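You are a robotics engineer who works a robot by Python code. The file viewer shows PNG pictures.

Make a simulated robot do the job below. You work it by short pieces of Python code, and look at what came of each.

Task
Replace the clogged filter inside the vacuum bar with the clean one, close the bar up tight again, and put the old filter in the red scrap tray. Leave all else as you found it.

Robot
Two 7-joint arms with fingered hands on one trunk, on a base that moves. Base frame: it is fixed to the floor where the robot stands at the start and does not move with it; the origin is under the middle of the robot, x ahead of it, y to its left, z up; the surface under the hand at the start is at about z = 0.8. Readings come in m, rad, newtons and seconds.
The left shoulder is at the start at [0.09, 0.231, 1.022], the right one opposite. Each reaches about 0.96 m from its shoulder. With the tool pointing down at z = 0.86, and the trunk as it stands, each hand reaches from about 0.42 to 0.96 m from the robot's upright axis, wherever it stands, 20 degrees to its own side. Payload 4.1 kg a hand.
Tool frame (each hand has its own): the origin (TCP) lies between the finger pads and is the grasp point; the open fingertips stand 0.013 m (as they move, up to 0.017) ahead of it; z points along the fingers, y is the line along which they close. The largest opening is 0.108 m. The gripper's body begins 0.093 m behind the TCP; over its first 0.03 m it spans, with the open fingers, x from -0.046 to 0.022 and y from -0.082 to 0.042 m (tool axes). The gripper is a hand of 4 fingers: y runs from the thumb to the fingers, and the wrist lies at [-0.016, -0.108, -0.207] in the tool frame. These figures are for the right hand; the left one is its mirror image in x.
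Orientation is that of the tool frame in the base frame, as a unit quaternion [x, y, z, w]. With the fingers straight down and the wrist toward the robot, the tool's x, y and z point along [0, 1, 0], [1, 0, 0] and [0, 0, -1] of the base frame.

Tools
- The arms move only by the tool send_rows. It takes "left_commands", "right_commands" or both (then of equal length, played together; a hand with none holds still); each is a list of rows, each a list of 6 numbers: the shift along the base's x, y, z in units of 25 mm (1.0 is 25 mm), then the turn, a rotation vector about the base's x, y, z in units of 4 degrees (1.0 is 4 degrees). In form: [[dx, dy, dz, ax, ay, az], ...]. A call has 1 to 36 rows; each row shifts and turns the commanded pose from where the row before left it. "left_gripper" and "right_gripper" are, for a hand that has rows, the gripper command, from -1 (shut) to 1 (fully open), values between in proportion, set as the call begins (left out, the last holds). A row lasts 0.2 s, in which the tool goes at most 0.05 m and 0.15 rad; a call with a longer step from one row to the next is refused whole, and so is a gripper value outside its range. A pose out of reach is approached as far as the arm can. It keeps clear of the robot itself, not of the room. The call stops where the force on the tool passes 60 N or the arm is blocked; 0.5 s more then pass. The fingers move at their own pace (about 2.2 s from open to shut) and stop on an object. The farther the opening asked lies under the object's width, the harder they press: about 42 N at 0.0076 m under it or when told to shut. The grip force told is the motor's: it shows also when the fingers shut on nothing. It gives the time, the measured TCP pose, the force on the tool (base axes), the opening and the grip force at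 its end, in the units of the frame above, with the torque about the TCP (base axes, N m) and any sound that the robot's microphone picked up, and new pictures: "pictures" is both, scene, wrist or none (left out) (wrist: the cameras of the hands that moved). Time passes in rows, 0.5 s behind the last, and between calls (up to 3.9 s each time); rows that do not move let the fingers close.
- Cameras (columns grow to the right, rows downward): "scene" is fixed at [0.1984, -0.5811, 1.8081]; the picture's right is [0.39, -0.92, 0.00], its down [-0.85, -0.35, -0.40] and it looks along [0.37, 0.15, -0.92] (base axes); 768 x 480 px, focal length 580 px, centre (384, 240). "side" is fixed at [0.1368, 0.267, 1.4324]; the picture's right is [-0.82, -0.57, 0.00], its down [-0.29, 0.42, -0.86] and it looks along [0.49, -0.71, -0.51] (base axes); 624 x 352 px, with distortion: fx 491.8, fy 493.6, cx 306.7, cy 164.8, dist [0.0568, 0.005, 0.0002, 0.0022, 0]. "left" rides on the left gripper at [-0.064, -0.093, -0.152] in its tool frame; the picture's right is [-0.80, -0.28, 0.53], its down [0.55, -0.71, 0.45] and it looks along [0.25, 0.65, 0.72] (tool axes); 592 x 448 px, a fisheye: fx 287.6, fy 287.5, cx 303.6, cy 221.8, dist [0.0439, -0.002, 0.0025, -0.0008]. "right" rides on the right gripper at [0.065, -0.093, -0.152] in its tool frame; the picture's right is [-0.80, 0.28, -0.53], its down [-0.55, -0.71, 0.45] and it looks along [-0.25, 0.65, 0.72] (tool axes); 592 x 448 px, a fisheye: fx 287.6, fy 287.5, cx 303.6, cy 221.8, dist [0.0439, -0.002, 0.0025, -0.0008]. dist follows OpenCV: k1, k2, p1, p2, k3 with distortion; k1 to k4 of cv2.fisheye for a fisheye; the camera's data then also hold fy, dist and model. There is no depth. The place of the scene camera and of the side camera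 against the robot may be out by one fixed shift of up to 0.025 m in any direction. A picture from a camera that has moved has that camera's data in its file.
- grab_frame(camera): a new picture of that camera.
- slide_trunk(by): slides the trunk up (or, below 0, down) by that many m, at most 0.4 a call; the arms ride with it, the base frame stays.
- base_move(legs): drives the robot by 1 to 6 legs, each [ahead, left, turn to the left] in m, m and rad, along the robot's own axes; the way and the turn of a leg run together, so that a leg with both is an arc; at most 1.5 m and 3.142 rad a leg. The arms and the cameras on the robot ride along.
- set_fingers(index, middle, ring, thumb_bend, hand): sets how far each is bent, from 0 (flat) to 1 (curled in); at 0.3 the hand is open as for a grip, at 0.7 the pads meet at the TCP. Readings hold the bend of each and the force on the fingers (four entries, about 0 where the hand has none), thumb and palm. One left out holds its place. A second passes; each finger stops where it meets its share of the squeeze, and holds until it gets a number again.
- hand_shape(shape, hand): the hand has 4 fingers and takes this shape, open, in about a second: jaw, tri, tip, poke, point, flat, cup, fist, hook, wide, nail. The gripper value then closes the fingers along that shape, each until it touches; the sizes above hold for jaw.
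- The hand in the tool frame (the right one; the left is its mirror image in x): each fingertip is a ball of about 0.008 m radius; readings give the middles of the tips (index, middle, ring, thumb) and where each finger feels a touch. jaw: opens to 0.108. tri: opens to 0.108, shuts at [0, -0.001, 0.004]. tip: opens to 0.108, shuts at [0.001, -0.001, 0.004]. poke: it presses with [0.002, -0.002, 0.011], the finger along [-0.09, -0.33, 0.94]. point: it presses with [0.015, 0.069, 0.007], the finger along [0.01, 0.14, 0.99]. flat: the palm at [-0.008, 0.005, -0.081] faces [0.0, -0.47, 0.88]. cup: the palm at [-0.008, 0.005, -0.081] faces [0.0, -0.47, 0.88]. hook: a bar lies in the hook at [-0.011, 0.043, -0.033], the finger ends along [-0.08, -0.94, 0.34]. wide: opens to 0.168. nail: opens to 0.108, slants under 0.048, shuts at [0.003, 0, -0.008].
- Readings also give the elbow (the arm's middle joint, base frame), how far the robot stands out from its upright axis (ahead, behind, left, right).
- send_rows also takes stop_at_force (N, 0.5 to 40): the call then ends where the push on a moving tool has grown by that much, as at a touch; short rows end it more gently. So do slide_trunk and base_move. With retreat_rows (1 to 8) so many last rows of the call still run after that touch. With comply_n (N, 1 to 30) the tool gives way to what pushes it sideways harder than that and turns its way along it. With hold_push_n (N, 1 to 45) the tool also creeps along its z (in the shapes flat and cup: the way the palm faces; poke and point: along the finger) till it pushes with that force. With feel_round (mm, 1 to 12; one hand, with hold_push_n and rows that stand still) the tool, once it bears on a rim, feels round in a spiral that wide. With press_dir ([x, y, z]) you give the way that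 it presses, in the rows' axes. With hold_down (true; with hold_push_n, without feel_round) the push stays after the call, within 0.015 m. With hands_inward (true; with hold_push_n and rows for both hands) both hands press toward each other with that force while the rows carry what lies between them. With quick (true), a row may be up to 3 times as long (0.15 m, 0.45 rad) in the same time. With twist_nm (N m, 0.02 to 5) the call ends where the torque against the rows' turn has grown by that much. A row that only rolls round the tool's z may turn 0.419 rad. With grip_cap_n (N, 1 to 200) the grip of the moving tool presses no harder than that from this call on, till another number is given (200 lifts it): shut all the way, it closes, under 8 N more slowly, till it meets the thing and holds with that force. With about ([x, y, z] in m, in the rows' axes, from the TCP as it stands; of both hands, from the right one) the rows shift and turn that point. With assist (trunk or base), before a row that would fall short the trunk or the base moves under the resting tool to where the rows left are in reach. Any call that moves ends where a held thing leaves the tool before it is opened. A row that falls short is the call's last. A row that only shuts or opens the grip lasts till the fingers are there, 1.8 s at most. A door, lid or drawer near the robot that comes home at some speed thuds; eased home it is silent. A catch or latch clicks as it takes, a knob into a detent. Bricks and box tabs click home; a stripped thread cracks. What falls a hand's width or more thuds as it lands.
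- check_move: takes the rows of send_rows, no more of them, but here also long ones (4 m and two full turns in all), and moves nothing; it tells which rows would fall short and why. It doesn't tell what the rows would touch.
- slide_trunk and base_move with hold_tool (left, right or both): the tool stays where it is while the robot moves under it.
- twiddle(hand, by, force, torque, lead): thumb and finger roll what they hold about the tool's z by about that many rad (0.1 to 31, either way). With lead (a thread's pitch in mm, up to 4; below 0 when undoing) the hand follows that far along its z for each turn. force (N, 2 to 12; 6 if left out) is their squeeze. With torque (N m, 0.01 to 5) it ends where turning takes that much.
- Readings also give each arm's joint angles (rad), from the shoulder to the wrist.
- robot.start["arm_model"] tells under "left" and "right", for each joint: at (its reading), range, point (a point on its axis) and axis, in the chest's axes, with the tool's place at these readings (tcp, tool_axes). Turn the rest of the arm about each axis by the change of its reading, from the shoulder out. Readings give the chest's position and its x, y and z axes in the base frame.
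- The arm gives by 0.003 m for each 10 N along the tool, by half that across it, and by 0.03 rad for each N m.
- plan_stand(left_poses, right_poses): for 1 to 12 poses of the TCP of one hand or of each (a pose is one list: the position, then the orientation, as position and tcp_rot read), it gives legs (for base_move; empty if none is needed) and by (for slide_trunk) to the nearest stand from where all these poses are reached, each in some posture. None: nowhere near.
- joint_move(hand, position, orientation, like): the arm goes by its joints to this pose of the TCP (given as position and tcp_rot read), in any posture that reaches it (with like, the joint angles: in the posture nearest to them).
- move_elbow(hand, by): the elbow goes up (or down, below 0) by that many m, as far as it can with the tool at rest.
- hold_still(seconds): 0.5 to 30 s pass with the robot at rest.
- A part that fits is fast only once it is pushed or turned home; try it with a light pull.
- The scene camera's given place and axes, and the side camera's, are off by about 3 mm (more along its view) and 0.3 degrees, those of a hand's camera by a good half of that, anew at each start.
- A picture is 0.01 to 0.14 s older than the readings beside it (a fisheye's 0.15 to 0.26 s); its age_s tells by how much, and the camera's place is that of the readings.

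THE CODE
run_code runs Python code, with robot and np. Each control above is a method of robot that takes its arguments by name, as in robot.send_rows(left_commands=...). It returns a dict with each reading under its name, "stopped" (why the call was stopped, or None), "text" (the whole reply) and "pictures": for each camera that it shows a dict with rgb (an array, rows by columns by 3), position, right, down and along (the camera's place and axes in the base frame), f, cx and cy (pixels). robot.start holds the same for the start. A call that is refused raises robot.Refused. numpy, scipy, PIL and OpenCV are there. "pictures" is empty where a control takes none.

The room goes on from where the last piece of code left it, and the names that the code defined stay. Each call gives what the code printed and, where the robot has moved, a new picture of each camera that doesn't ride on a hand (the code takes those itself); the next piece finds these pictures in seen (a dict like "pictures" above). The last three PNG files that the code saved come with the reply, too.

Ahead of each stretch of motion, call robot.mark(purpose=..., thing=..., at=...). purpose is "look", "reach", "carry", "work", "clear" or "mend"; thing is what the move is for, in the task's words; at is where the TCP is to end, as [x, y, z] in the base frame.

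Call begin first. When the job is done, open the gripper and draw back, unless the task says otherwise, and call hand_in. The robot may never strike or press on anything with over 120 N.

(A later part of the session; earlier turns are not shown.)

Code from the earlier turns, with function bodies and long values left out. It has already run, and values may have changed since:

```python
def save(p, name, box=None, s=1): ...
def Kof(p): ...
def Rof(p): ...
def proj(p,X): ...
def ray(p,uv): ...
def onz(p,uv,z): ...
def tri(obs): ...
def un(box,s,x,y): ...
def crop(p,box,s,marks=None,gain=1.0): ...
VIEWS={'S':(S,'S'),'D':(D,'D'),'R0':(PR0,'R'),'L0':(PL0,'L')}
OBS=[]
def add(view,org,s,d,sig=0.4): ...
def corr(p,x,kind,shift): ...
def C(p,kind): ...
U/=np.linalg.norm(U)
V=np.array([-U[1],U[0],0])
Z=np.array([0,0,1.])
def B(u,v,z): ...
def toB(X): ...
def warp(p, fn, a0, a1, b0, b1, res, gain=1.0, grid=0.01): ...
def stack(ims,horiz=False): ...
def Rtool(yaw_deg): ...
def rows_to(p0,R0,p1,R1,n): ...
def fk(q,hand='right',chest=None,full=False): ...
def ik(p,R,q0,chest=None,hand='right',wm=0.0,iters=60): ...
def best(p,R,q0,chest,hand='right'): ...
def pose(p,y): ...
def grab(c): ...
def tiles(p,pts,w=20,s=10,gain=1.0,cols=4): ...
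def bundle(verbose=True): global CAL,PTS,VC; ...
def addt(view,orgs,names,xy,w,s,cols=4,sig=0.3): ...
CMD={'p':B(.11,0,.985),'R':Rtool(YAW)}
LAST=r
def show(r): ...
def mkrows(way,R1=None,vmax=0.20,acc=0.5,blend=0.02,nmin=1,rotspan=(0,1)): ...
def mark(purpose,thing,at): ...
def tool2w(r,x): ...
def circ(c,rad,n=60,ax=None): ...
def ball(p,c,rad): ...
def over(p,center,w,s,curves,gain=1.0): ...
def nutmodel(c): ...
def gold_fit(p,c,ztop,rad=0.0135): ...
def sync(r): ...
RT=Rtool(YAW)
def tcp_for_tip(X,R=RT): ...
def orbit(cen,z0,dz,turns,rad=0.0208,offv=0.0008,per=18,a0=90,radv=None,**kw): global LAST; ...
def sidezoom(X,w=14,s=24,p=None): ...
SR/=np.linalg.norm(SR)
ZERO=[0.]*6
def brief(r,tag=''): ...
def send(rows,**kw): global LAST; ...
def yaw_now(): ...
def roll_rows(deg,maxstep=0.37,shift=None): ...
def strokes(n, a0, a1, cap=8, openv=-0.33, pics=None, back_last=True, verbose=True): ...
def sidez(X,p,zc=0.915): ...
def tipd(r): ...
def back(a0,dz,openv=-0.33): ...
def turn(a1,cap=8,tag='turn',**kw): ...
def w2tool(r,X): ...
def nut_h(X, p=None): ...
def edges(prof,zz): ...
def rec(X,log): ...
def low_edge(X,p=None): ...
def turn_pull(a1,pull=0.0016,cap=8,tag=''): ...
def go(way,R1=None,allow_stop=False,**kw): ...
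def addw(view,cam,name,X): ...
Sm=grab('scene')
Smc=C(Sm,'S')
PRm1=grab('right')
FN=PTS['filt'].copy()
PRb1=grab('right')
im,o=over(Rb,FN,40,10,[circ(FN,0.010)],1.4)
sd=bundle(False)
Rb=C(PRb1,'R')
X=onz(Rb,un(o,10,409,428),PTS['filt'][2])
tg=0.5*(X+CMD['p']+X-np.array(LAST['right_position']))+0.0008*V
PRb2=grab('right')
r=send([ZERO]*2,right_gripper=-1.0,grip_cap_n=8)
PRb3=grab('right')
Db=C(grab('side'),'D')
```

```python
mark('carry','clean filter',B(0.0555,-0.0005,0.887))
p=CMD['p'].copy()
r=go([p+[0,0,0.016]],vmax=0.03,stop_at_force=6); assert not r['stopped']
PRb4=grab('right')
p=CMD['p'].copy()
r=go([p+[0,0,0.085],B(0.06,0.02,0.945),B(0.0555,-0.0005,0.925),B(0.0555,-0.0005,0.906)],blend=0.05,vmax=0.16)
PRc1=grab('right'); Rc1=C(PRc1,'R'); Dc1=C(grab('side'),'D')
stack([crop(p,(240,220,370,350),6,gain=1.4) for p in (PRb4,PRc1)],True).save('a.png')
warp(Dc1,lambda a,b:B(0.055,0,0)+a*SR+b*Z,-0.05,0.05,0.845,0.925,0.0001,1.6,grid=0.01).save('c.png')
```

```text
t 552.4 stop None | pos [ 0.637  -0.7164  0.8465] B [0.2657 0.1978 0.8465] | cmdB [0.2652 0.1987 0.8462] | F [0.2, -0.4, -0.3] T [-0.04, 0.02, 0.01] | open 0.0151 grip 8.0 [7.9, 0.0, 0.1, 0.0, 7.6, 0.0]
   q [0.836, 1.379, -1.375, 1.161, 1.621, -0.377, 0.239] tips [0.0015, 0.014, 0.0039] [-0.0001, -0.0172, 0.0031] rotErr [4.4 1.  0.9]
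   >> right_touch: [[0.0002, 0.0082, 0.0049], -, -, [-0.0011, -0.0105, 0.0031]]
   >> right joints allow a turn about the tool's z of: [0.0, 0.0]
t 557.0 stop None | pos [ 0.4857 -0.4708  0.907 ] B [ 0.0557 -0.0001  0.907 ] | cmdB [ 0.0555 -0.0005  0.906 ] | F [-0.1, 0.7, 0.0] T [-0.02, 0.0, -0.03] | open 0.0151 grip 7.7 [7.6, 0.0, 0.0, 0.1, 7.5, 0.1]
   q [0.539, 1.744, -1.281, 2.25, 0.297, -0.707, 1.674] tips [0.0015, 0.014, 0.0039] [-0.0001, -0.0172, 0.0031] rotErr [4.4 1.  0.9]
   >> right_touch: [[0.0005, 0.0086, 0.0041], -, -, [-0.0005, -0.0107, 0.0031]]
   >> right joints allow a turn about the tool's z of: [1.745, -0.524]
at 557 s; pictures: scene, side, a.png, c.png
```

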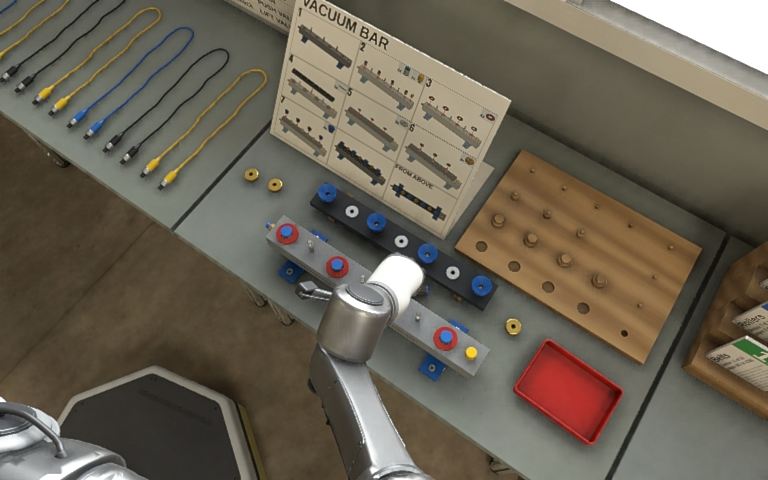

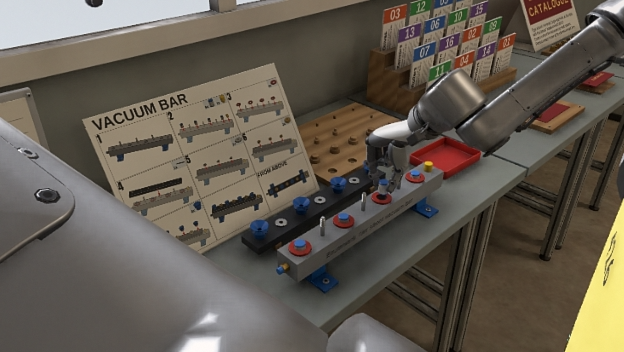

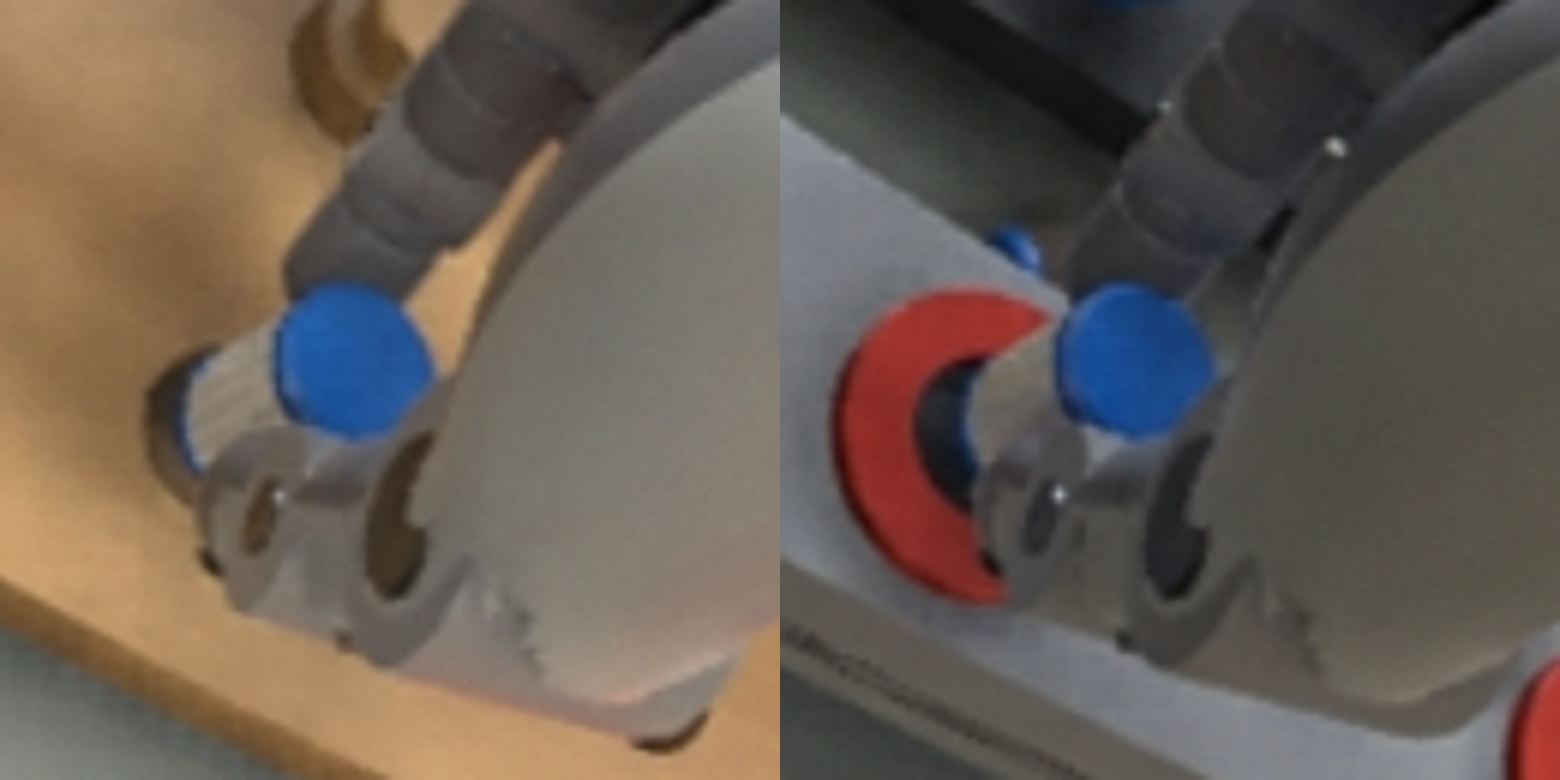

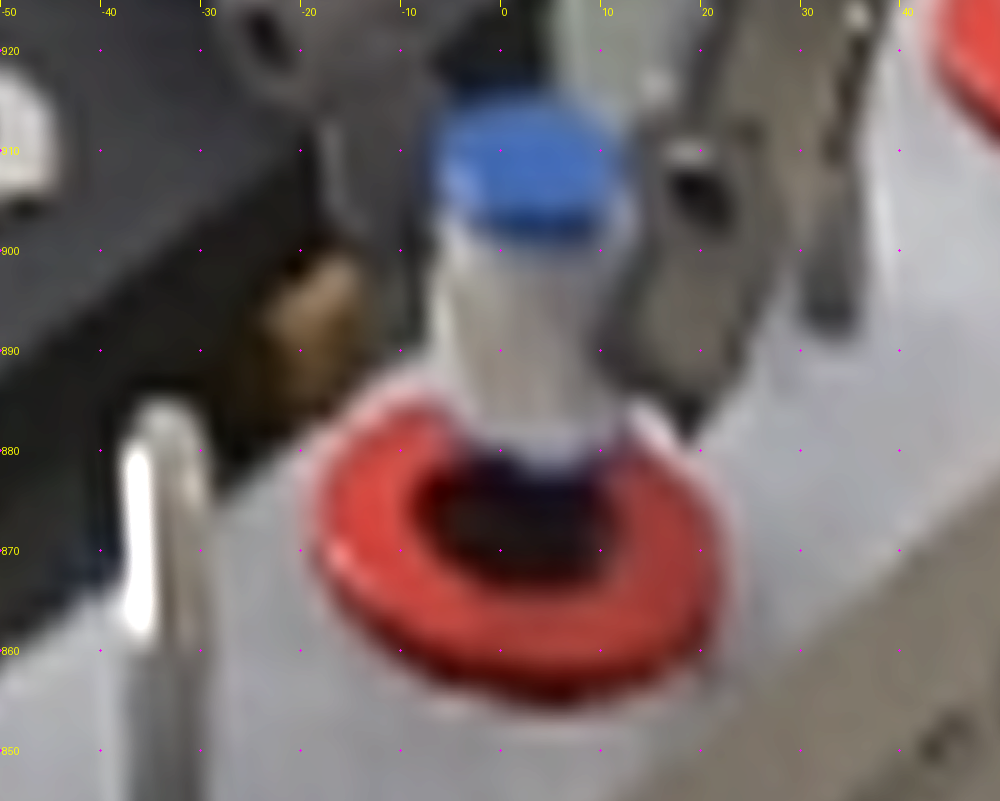

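```python
ims=[warp(Rc1,lambda a,b,z=z:B(a,b,z),0.03,0.08,-0.025,0.025,0.0001,1.7,grid=0.005) for z in (0.8735,0.8855,0.9085)]
stack(ims,True).save('a.png')
```

```text
at 557 s; pictures: a.png
```

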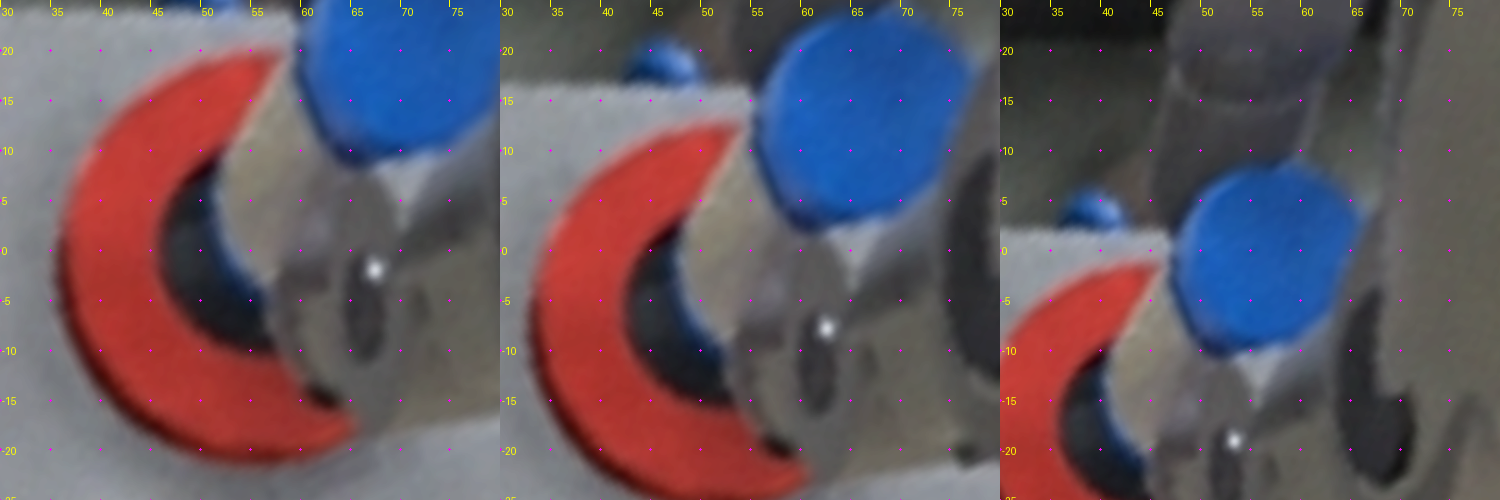

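```python
r=go([CMD['p']-0.0012*U+0.0021*V+[0,0,-0.008]],vmax=0.03,nmin=3)
PRc2=grab('right'); Rc2=C(PRc2,'R'); Dc2=C(grab('side'),'D')
stack([warp(Rc2,lambda a,b,z=z:B(a,b,z),0.03,0.08,-0.025,0.025,0.0001,1.7,grid=0.005) for z in (0.8735,0.8775,0.9005)],True).save('a.png')
warp(Dc2,lambda a,b:B(0.055,0,0)+a*SR+b*Z,-0.05,0.05,0.845,0.925,0.0001,1.6,grid=0.01).save('c.png')
```

```text
t 557.9 stop None | pos [ 0.4875 -0.4705  0.8976] B [0.0551 0.0016 0.8976] | cmdB [0.0543 0.0016 0.898 ] | F [0.0, -0.2, -0.4] T [0.01, 0.03, -0.02] | open 0.0151 grip 7.9 [7.6, 0.0, 0.0, 0.0, 7.5, 0.1]
   q [0.585, 1.73, -1.346, 2.232, 0.265, -0.7, 1.698] tips [0.0015, 0.014, 0.0039] [-0.0001, -0.0172, 0.0031] rotErr [ 4.1 -1.8  0.9]
   >> right_touch: [[-0.0009, 0.0092, 0.0045], -, -, [-0.0009, -0.0111, 0.0032]]
   >> right joints allow a turn about the tool's z of: [1.745, -0.524]
at 558 s; pictures: scene, side, a.png, c.png
```

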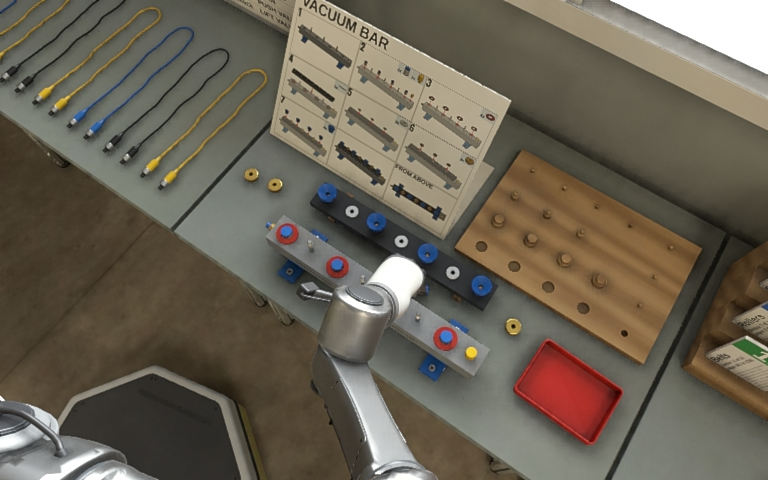

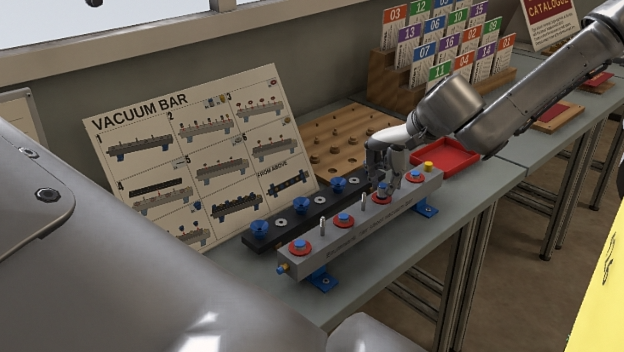

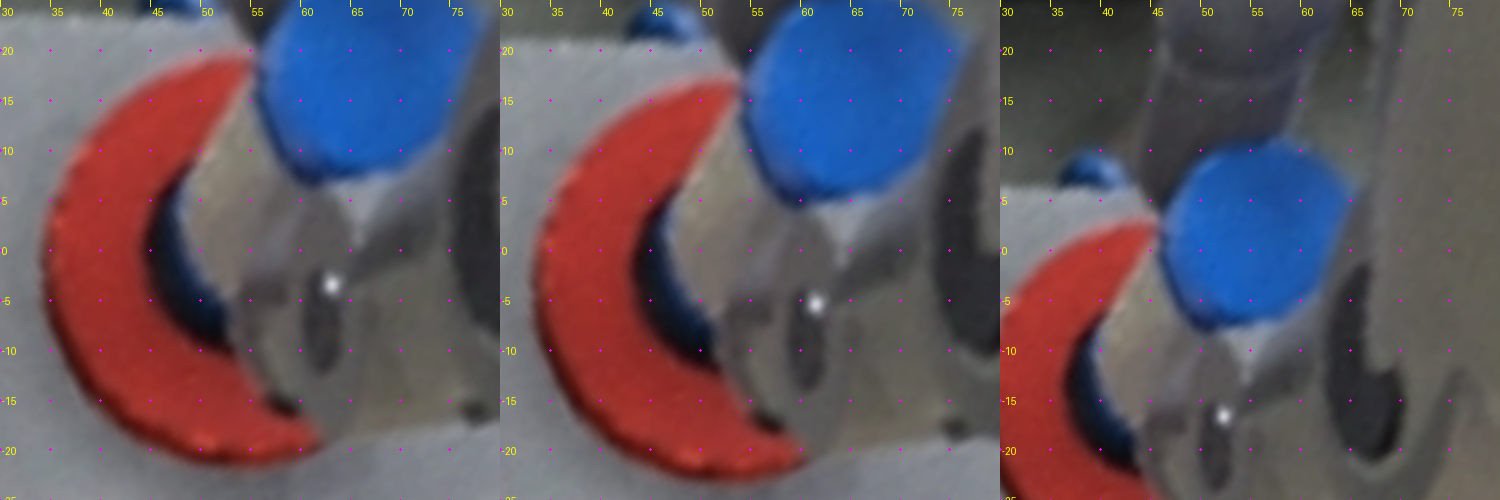

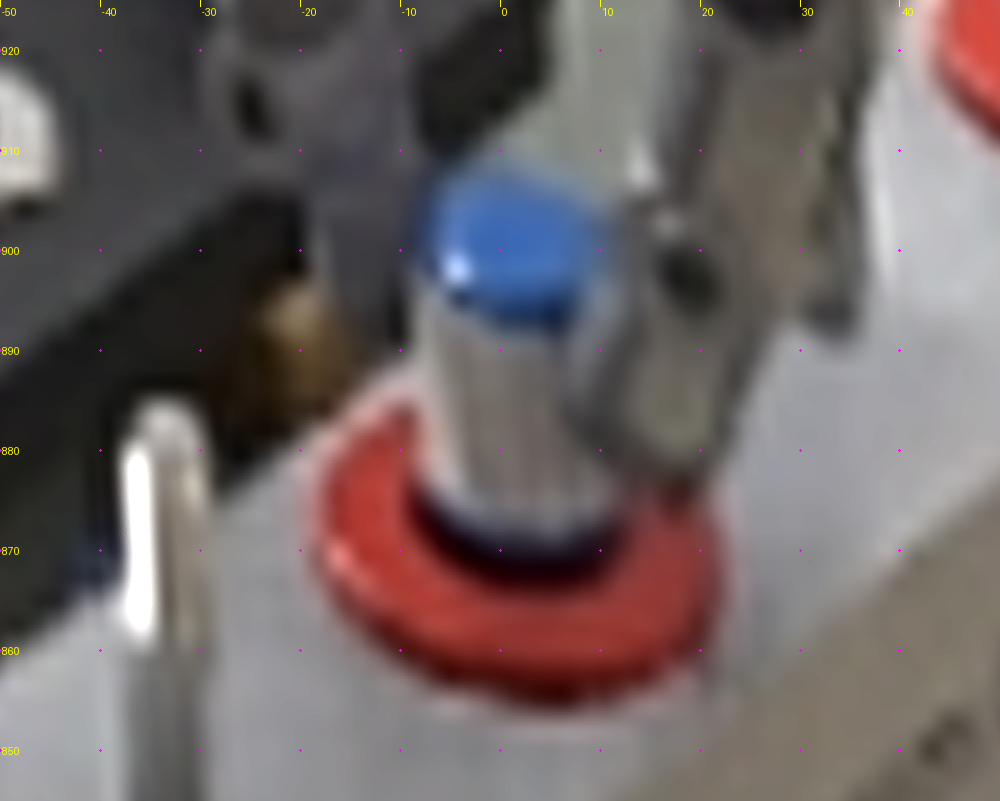

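```python
p=CMD['p']-0.0010*U-0.0002*V
r=go([p+[0,0,-0.0012],p+[0,0,-0.0105]],vmax=0.012,blend=0.001,stop_at_force=3.5)
PRc3=grab('right'); Rc3=C(PRc3,'R'); Dc3=C(grab('side'),'D')
crop(PRc3,(240,220,370,350),7,gain=1.5).save('a.png')
warp(Dc3,lambda a,b:B(0.055,0,0)+a*SR+b*Z,-0.05,0.05,0.845,0.925,0.0001,1.6,grid=0.01).save('c.png')
```

```text
t 559.5 stop stopped in row 5 (right hand): the force on the tool changed by as much as was asked; the commanded pose now lies on the row's line, as far along as the tool got | pos [ 0.4879 -0.4686  0.8943] B [0.0531 0.0017 0.8943] | cmdB [0.0531 0.0017 0.8943] | F [-0.1, 0.0, 0.0] T [-0.01, 0.03, 0.02] | open 0.0152 grip 7.8 [7.9, 0.0, 0.1, 0.0, 8.0, 0.1]
   q [0.578, 1.717, -1.344, 2.227, 0.258, -0.705, 1.702] tips [0.0008, 0.0127, 0.0039] [-0.0001, -0.0172, 0.0031] rotErr [ 4.1 -1.8  0.9]
   >> right_touch: [[-0.0003, 0.0073, 0.0053], -, -, [-0.0003, -0.0106, 0.0032]]
   >> right joints allow a turn about the tool's z of: [1.745, -0.524]
   >> stopped in row 5 (right hand): the force on the tool changed by as much as was asked; the commanded pose now lies on the row's line, as far along as the tool got
at 559 s; pictures: scene, side, a.png, c.png
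```

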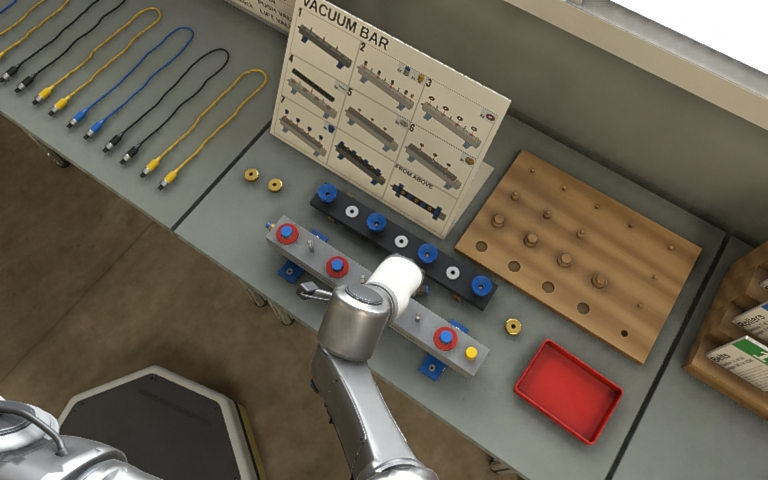

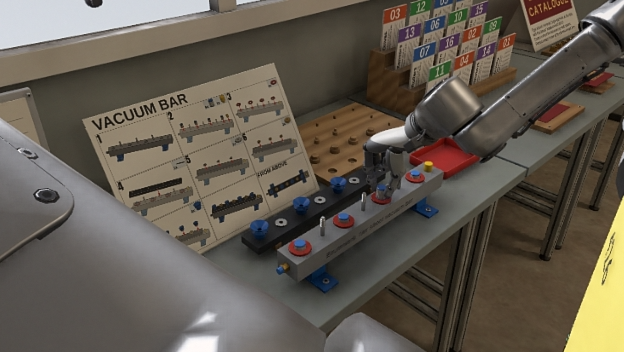

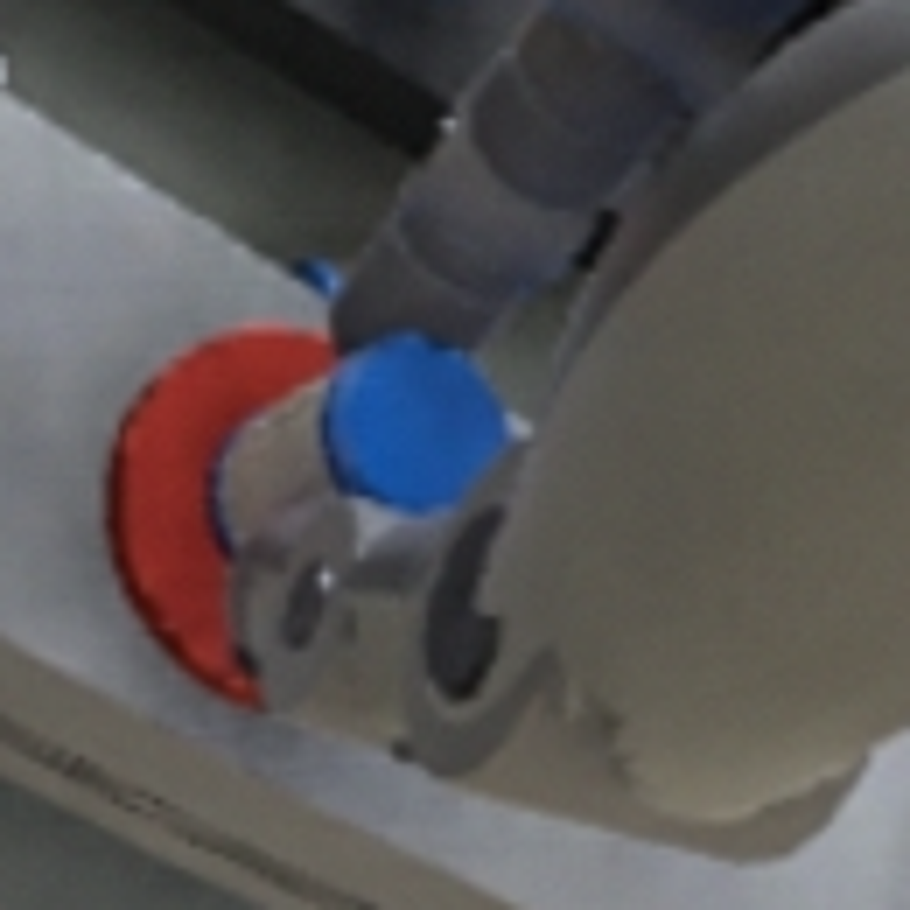

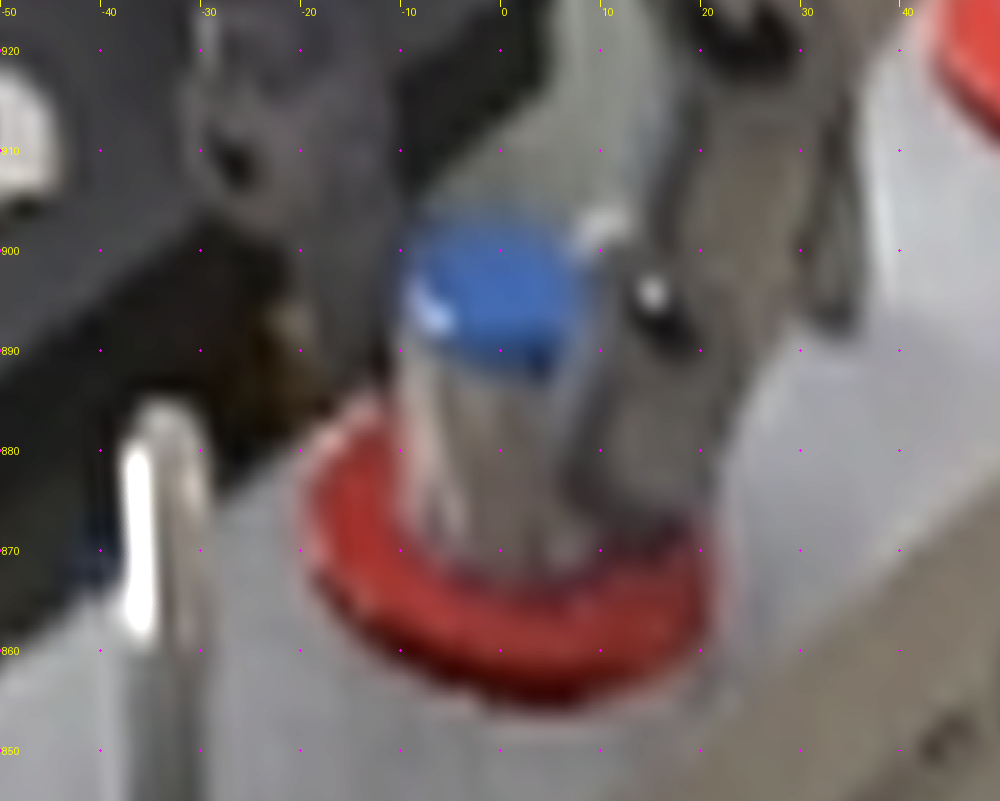

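```python
d=(0.0016*U-0.0008*V)/4/0.025
r=send([list(map(float,np.r_[d,0,0,0]))]*4+[ZERO]*2,hold_push_n=1.5); show(r); CMD['p']=np.array(r['right_position'])
PRc3=grab('right'); Rc3=C(PRc3,'R'); Dc3=C(grab('side'),'D')
crop(PRc3,(240,220,370,350),7,gain=1.5).save('a.png')
warp(Dc3,lambda a,b:B(0.055,0,0)+a*SR+b*Z,-0.05,0.05,0.845,0.925,0.0001,1.6,grid=0.01).save('c.png')
```

```text
t 560.9 stop None | pos [ 0.4869 -0.4714  0.8917] B [0.0561 0.0012 0.8917] | cmdB [0.0547 0.0009 0.8943] | F [0.4, 0.3, -1.1] T [0.01, 0.0, 0.01] | open 0.0144 grip 8.3 [7.3, 0.0, 0.2, 0.0, 7.2, 0.0]
   q [0.571, 1.714, -1.344, 2.22, 0.248, -0.7, 1.707] tips [0.0006, 0.0135, 0.0041] [-0.0001, -0.0172, 0.0031] rotErr [ 4.1 -1.8  0.9]
   >> right_mean force: [-0.23, -0.07, 0.01]
   >> right_touch: [[-0.0002, 0.0093, 0.0038], -, -, [-0.0009, -0.0106, 0.0035]]
   >> right joints allow a turn about the tool's z of: [1.745, -0.524]
at 561 s; pictures: scene, side, a.png, c.png
```

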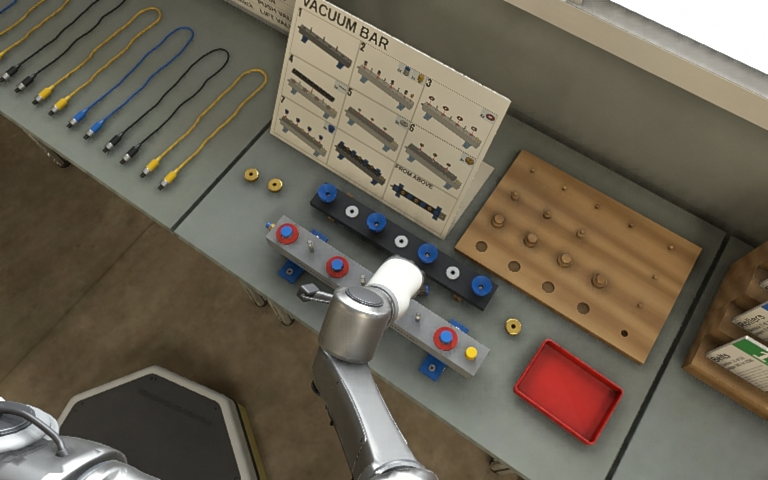

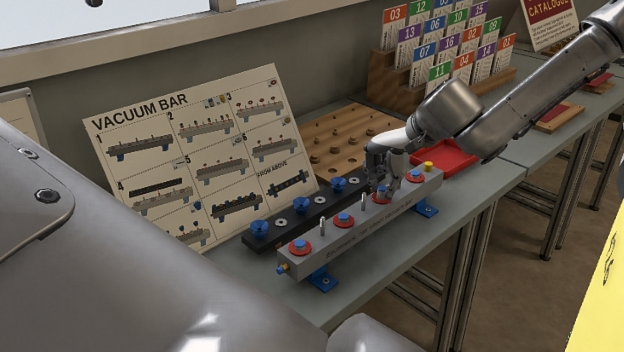

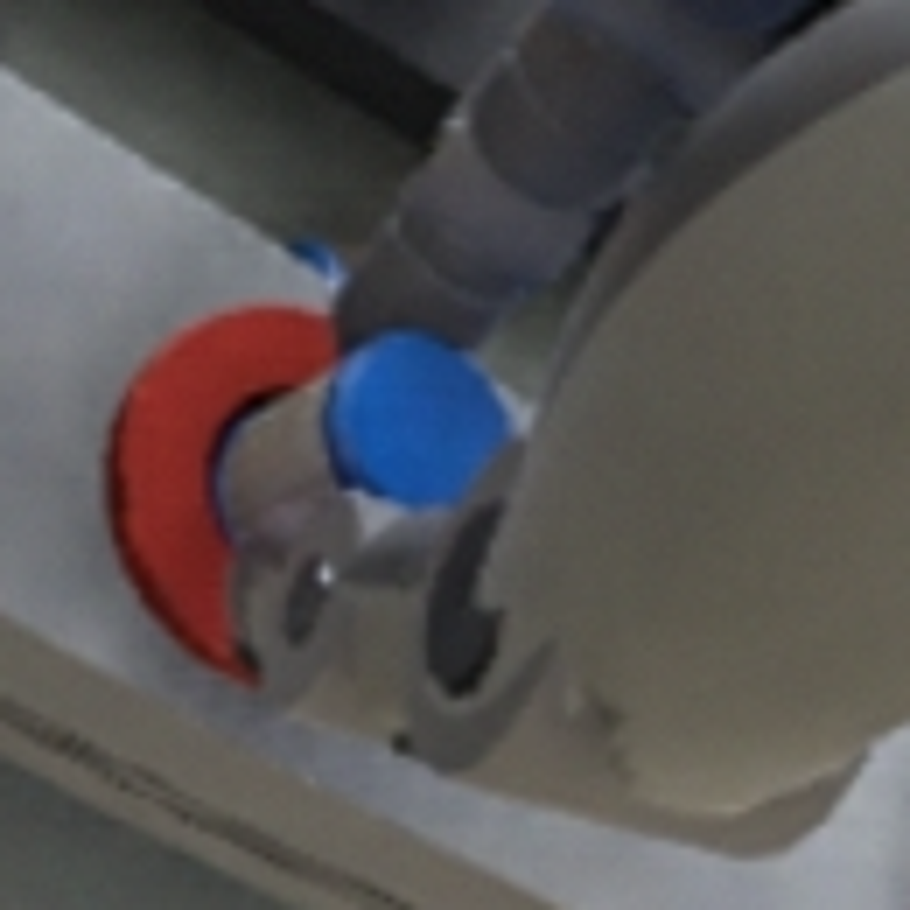

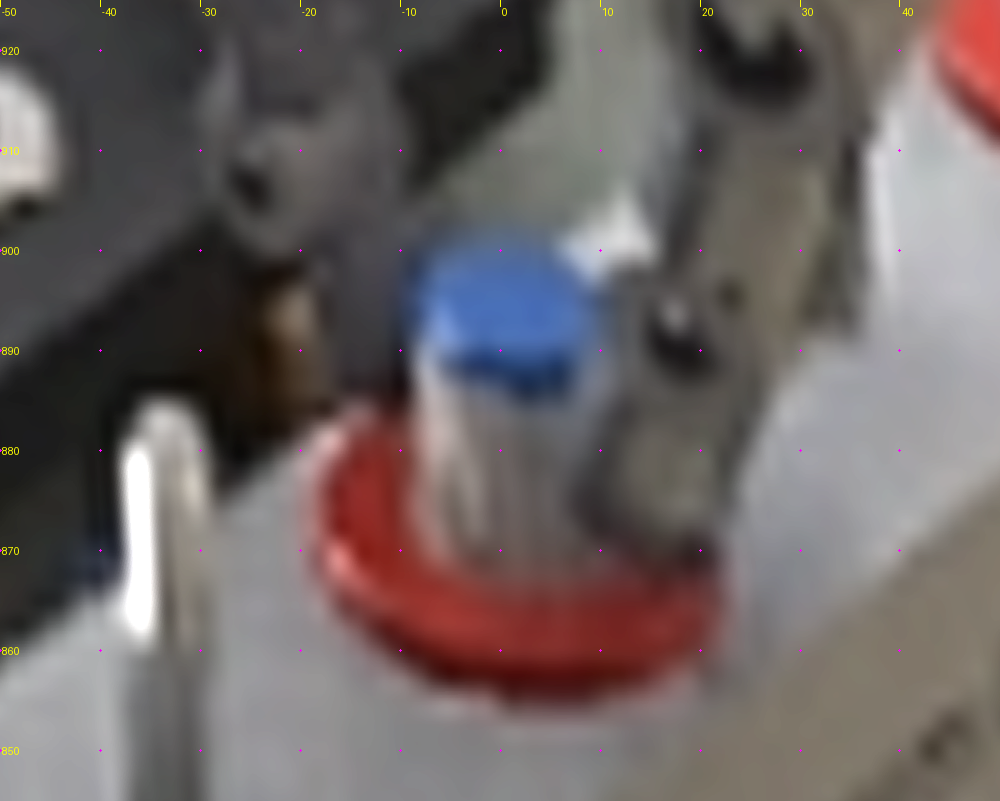

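```python
r=go([CMD['p']+[0,0,-0.0042]],vmax=0.01,stop_at_force=3.5,tail=2)
PRc3=grab('right'); Rc3=C(PRc3,'R'); Dc3=C(grab('side'),'D')
crop(PRc3,(240,220,370,350),7,gain=1.5).save('a.png')
warp(Dc3,lambda a,b:B(0.055,0,0)+a*SR+b*Z,-0.05,0.05,0.845,0.925,0.0001,1.6,grid=0.01).save('c.png')
```

```text
t 562.3 stop None | pos [ 0.4875 -0.4715  0.8887] B [0.0561 0.0018 0.8887] | cmdB [0.0561 0.0012 0.8875] | F [0.5, -0.9, 0.7] T [-0.04, -0.01, -0.01] | open 0.0144 grip 8.1 [8.6, 0.0, 0.0, 0.1, 7.2, 0.1]
   q [0.564, 1.707, -1.342, 2.215, 0.237, -0.7, 1.712] tips [0.0006, 0.0135, 0.0041] [-0.0001, -0.0172, 0.0031] rotErr [ 4.1 -1.8  0.9]
   >> right_mean force: [0.66, -0.59, 0.93]
   >> right_touch: [[0.0002, 0.0103, 0.0061], -, -, [-0.0009, -0.0111, 0.0033]]
   >> right joints allow a turn about the tool's z of: [1.745, -0.524]
at 562 s; pictures: scene, side, a.png, c.png
```

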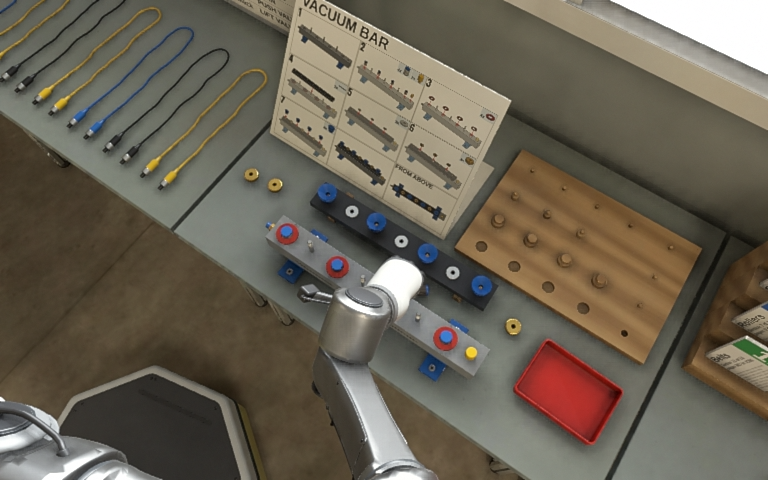

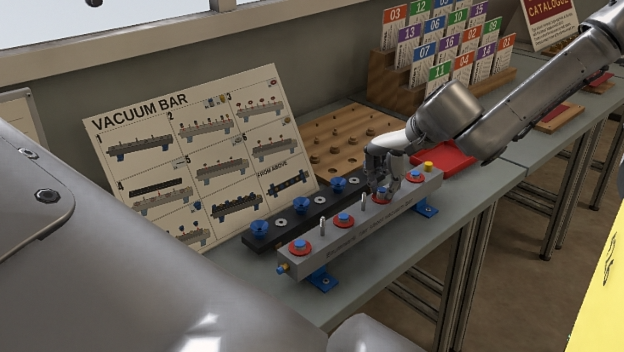

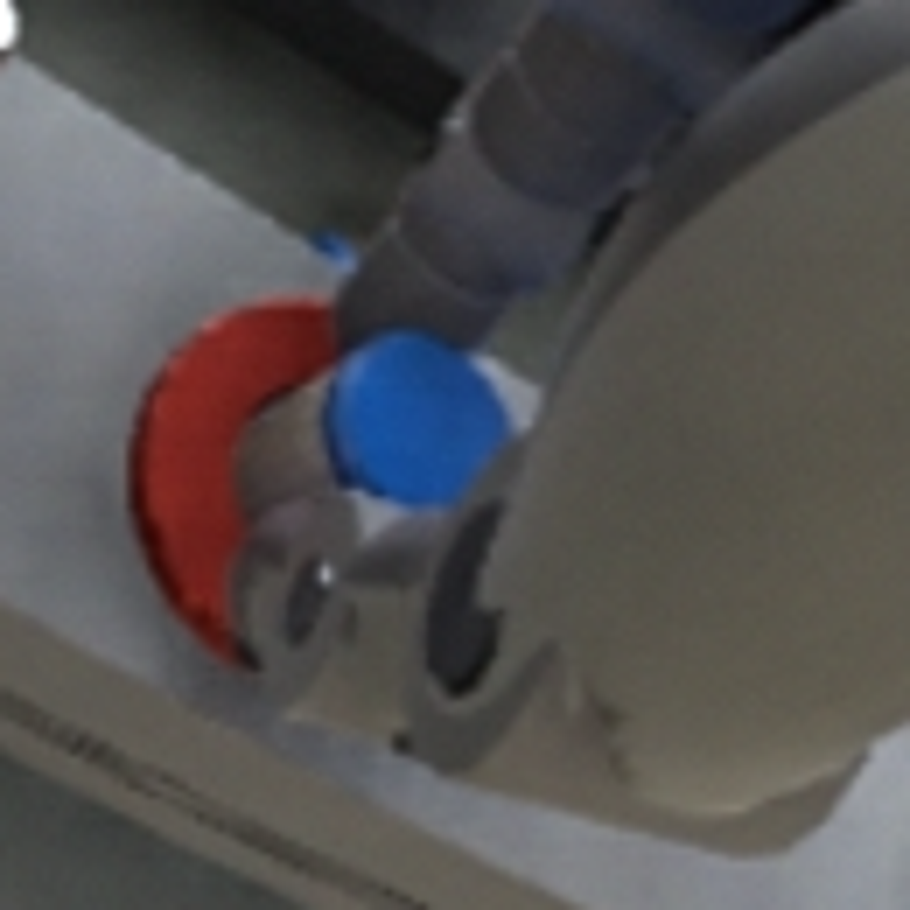

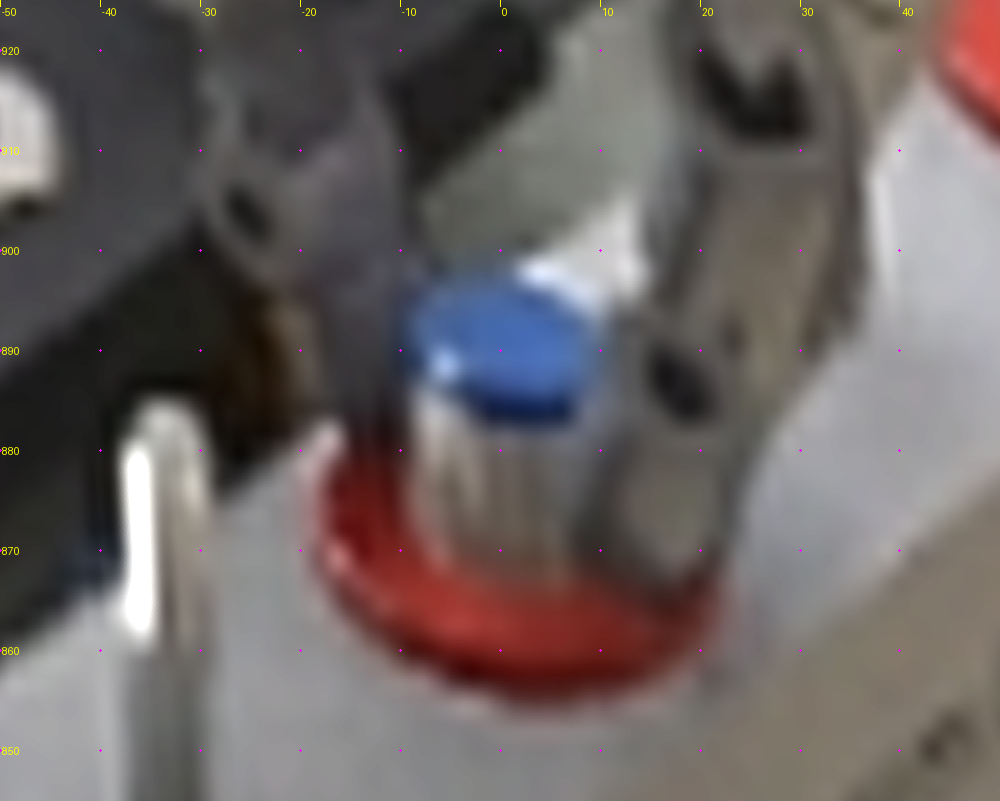

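```python
import inspect
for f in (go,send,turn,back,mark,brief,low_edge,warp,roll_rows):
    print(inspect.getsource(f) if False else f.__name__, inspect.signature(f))
print(toB(CMD['p']), yaw_now())
D=C(grab('side'),'D')
im=warp(D,lambda a,b:B(0.055,0,0)+a*SR+b*Z,-0.04,0.04,0.85,0.93,0.0001)
print(type(im))
```

```text
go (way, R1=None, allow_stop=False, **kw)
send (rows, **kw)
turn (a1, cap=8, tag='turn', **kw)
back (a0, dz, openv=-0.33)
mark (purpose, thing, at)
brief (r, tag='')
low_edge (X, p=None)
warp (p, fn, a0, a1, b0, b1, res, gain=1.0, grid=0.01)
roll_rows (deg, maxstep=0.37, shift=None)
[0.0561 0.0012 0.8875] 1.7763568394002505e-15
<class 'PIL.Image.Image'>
at 562 s; pictures: none, as the robot has not moved
```

```python
mark('clear','clean filter',B(0.0561,0.0012,0.8875))
r=send([ZERO]*2,right_gripper=-0.45)
brief(r,'rel')
D=C(grab('side'),'D'); P=C(grab('right'),'R')
im=warp(D,lambda a,b:B(0.055,0,0)+a*SR+b*Z,-0.04,0.04,0.85,0.93,0.0001)
save(im,'a.png')
save(crop(P,(220,200,390,370),5,gain=1.5),'b.png')
```

```text
rel t564.1 B(56.0,1.8,888.3) F(-0.2,0.1,0.4) Tz0.01 open30.0 ff0.0,0.0 rot[ 4. -2.  1.] 
Traceback (most recent call last):
  File "code77", line 6, in <module>
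    save(im,'a.png')
    ~~~~^^^^^^^^^^^^
  File "code1", line 6, in save
    im = Image.fromarray(p['rgb'])
                         ~^^^^^^^
TypeError: 'Image' object is not subscriptable
at 564 s; pictures: scene, side
```

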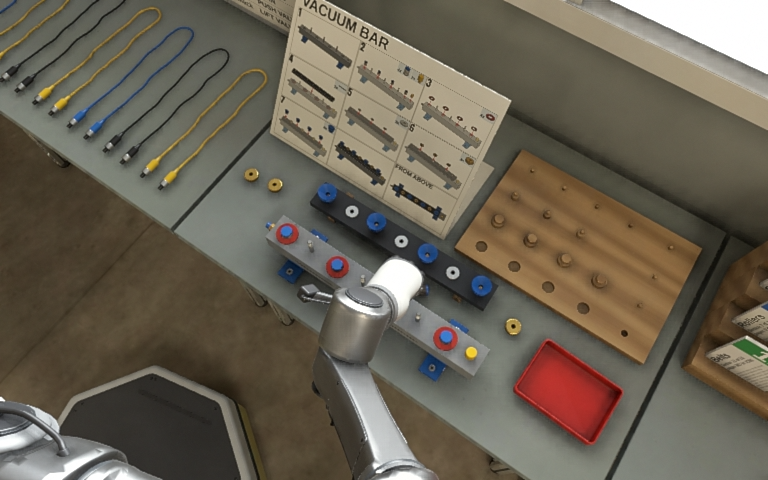

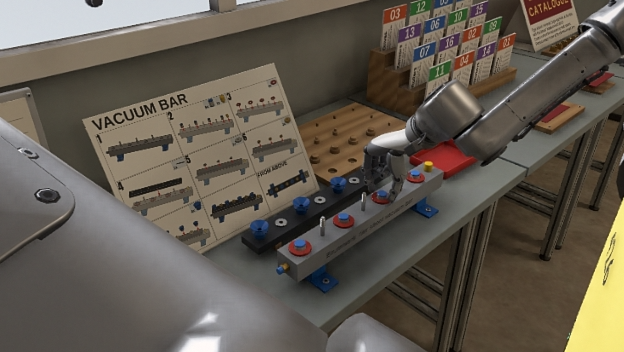

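```python
D=C(grab('side'),'D'); P=C(grab('right'),'R')
im=warp(D,lambda a,b:B(0.055,0,0)+a*SR+b*Z,-0.04,0.04,0.85,0.93,0.0001)
im2=warp(D,lambda a,b:B(-0.055,0,0)+a*SR+b*Z,-0.04,0.04,0.85,0.93,0.0001)
stack([im,im2],True).save('a.png')
crop(P,(220,200,390,370),5,gain=1.5).save('b.png')
```

```text
at 564 s; pictures: a.png, b.png
```

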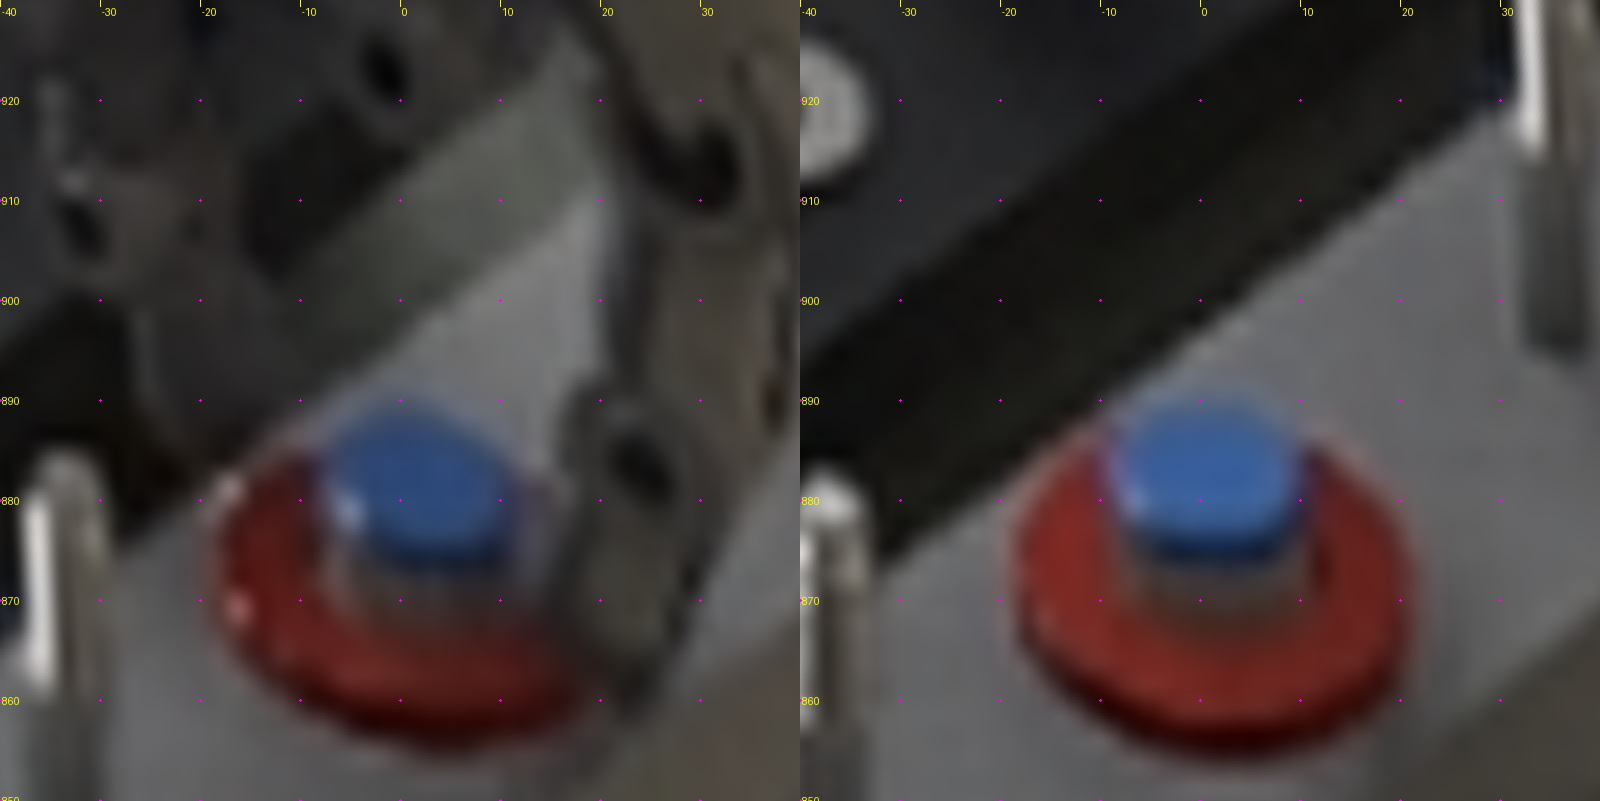

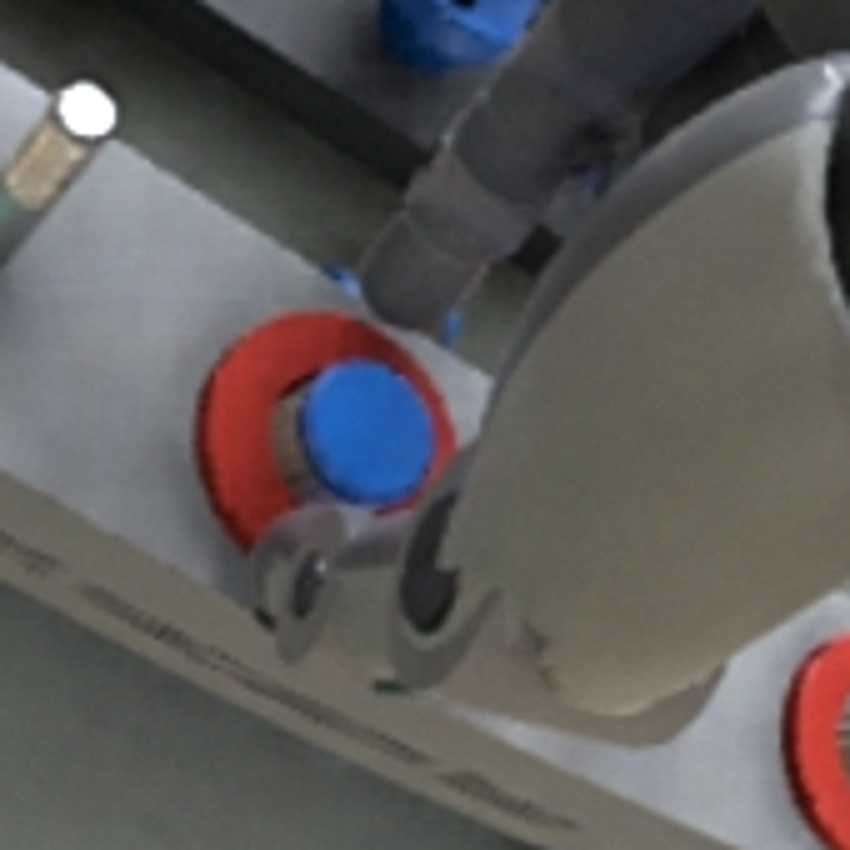

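```python
imA=warp(P,lambda a,b:B(a,b,0.8845),0.02,0.09,-0.035,0.035,0.0001,gain=1.4)
imB=warp(P,lambda a,b:B(a,b,0.8745),0.02,0.09,-0.035,0.035,0.0001,gain=1.4)
stack([imA,imB],True).save('a.png')
ims=[warp(D,lambda a,b,u=u:B(u,0,0)+a*SR+b*Z,-0.025,0.025,0.85,0.90,0.000125,gain=1.5) for u in (0.165,0.055,-0.055,-0.165)]
stack(ims,True).save('b.png')
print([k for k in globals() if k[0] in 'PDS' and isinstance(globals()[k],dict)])
```

```text
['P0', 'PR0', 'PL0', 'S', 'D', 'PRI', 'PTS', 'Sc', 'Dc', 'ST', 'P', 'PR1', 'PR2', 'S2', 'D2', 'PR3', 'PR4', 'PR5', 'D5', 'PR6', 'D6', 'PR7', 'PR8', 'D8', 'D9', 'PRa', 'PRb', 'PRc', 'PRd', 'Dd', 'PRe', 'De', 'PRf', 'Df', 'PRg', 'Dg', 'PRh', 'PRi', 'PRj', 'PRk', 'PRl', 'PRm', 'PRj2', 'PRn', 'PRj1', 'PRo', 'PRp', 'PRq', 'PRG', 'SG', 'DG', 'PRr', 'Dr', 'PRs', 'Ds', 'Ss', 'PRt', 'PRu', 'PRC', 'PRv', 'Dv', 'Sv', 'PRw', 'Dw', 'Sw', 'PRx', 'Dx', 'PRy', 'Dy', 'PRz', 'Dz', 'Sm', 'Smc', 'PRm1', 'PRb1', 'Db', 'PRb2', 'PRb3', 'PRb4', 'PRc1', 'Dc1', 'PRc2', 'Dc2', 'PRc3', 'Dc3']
at 564 s; pictures: a.png, b.png
```

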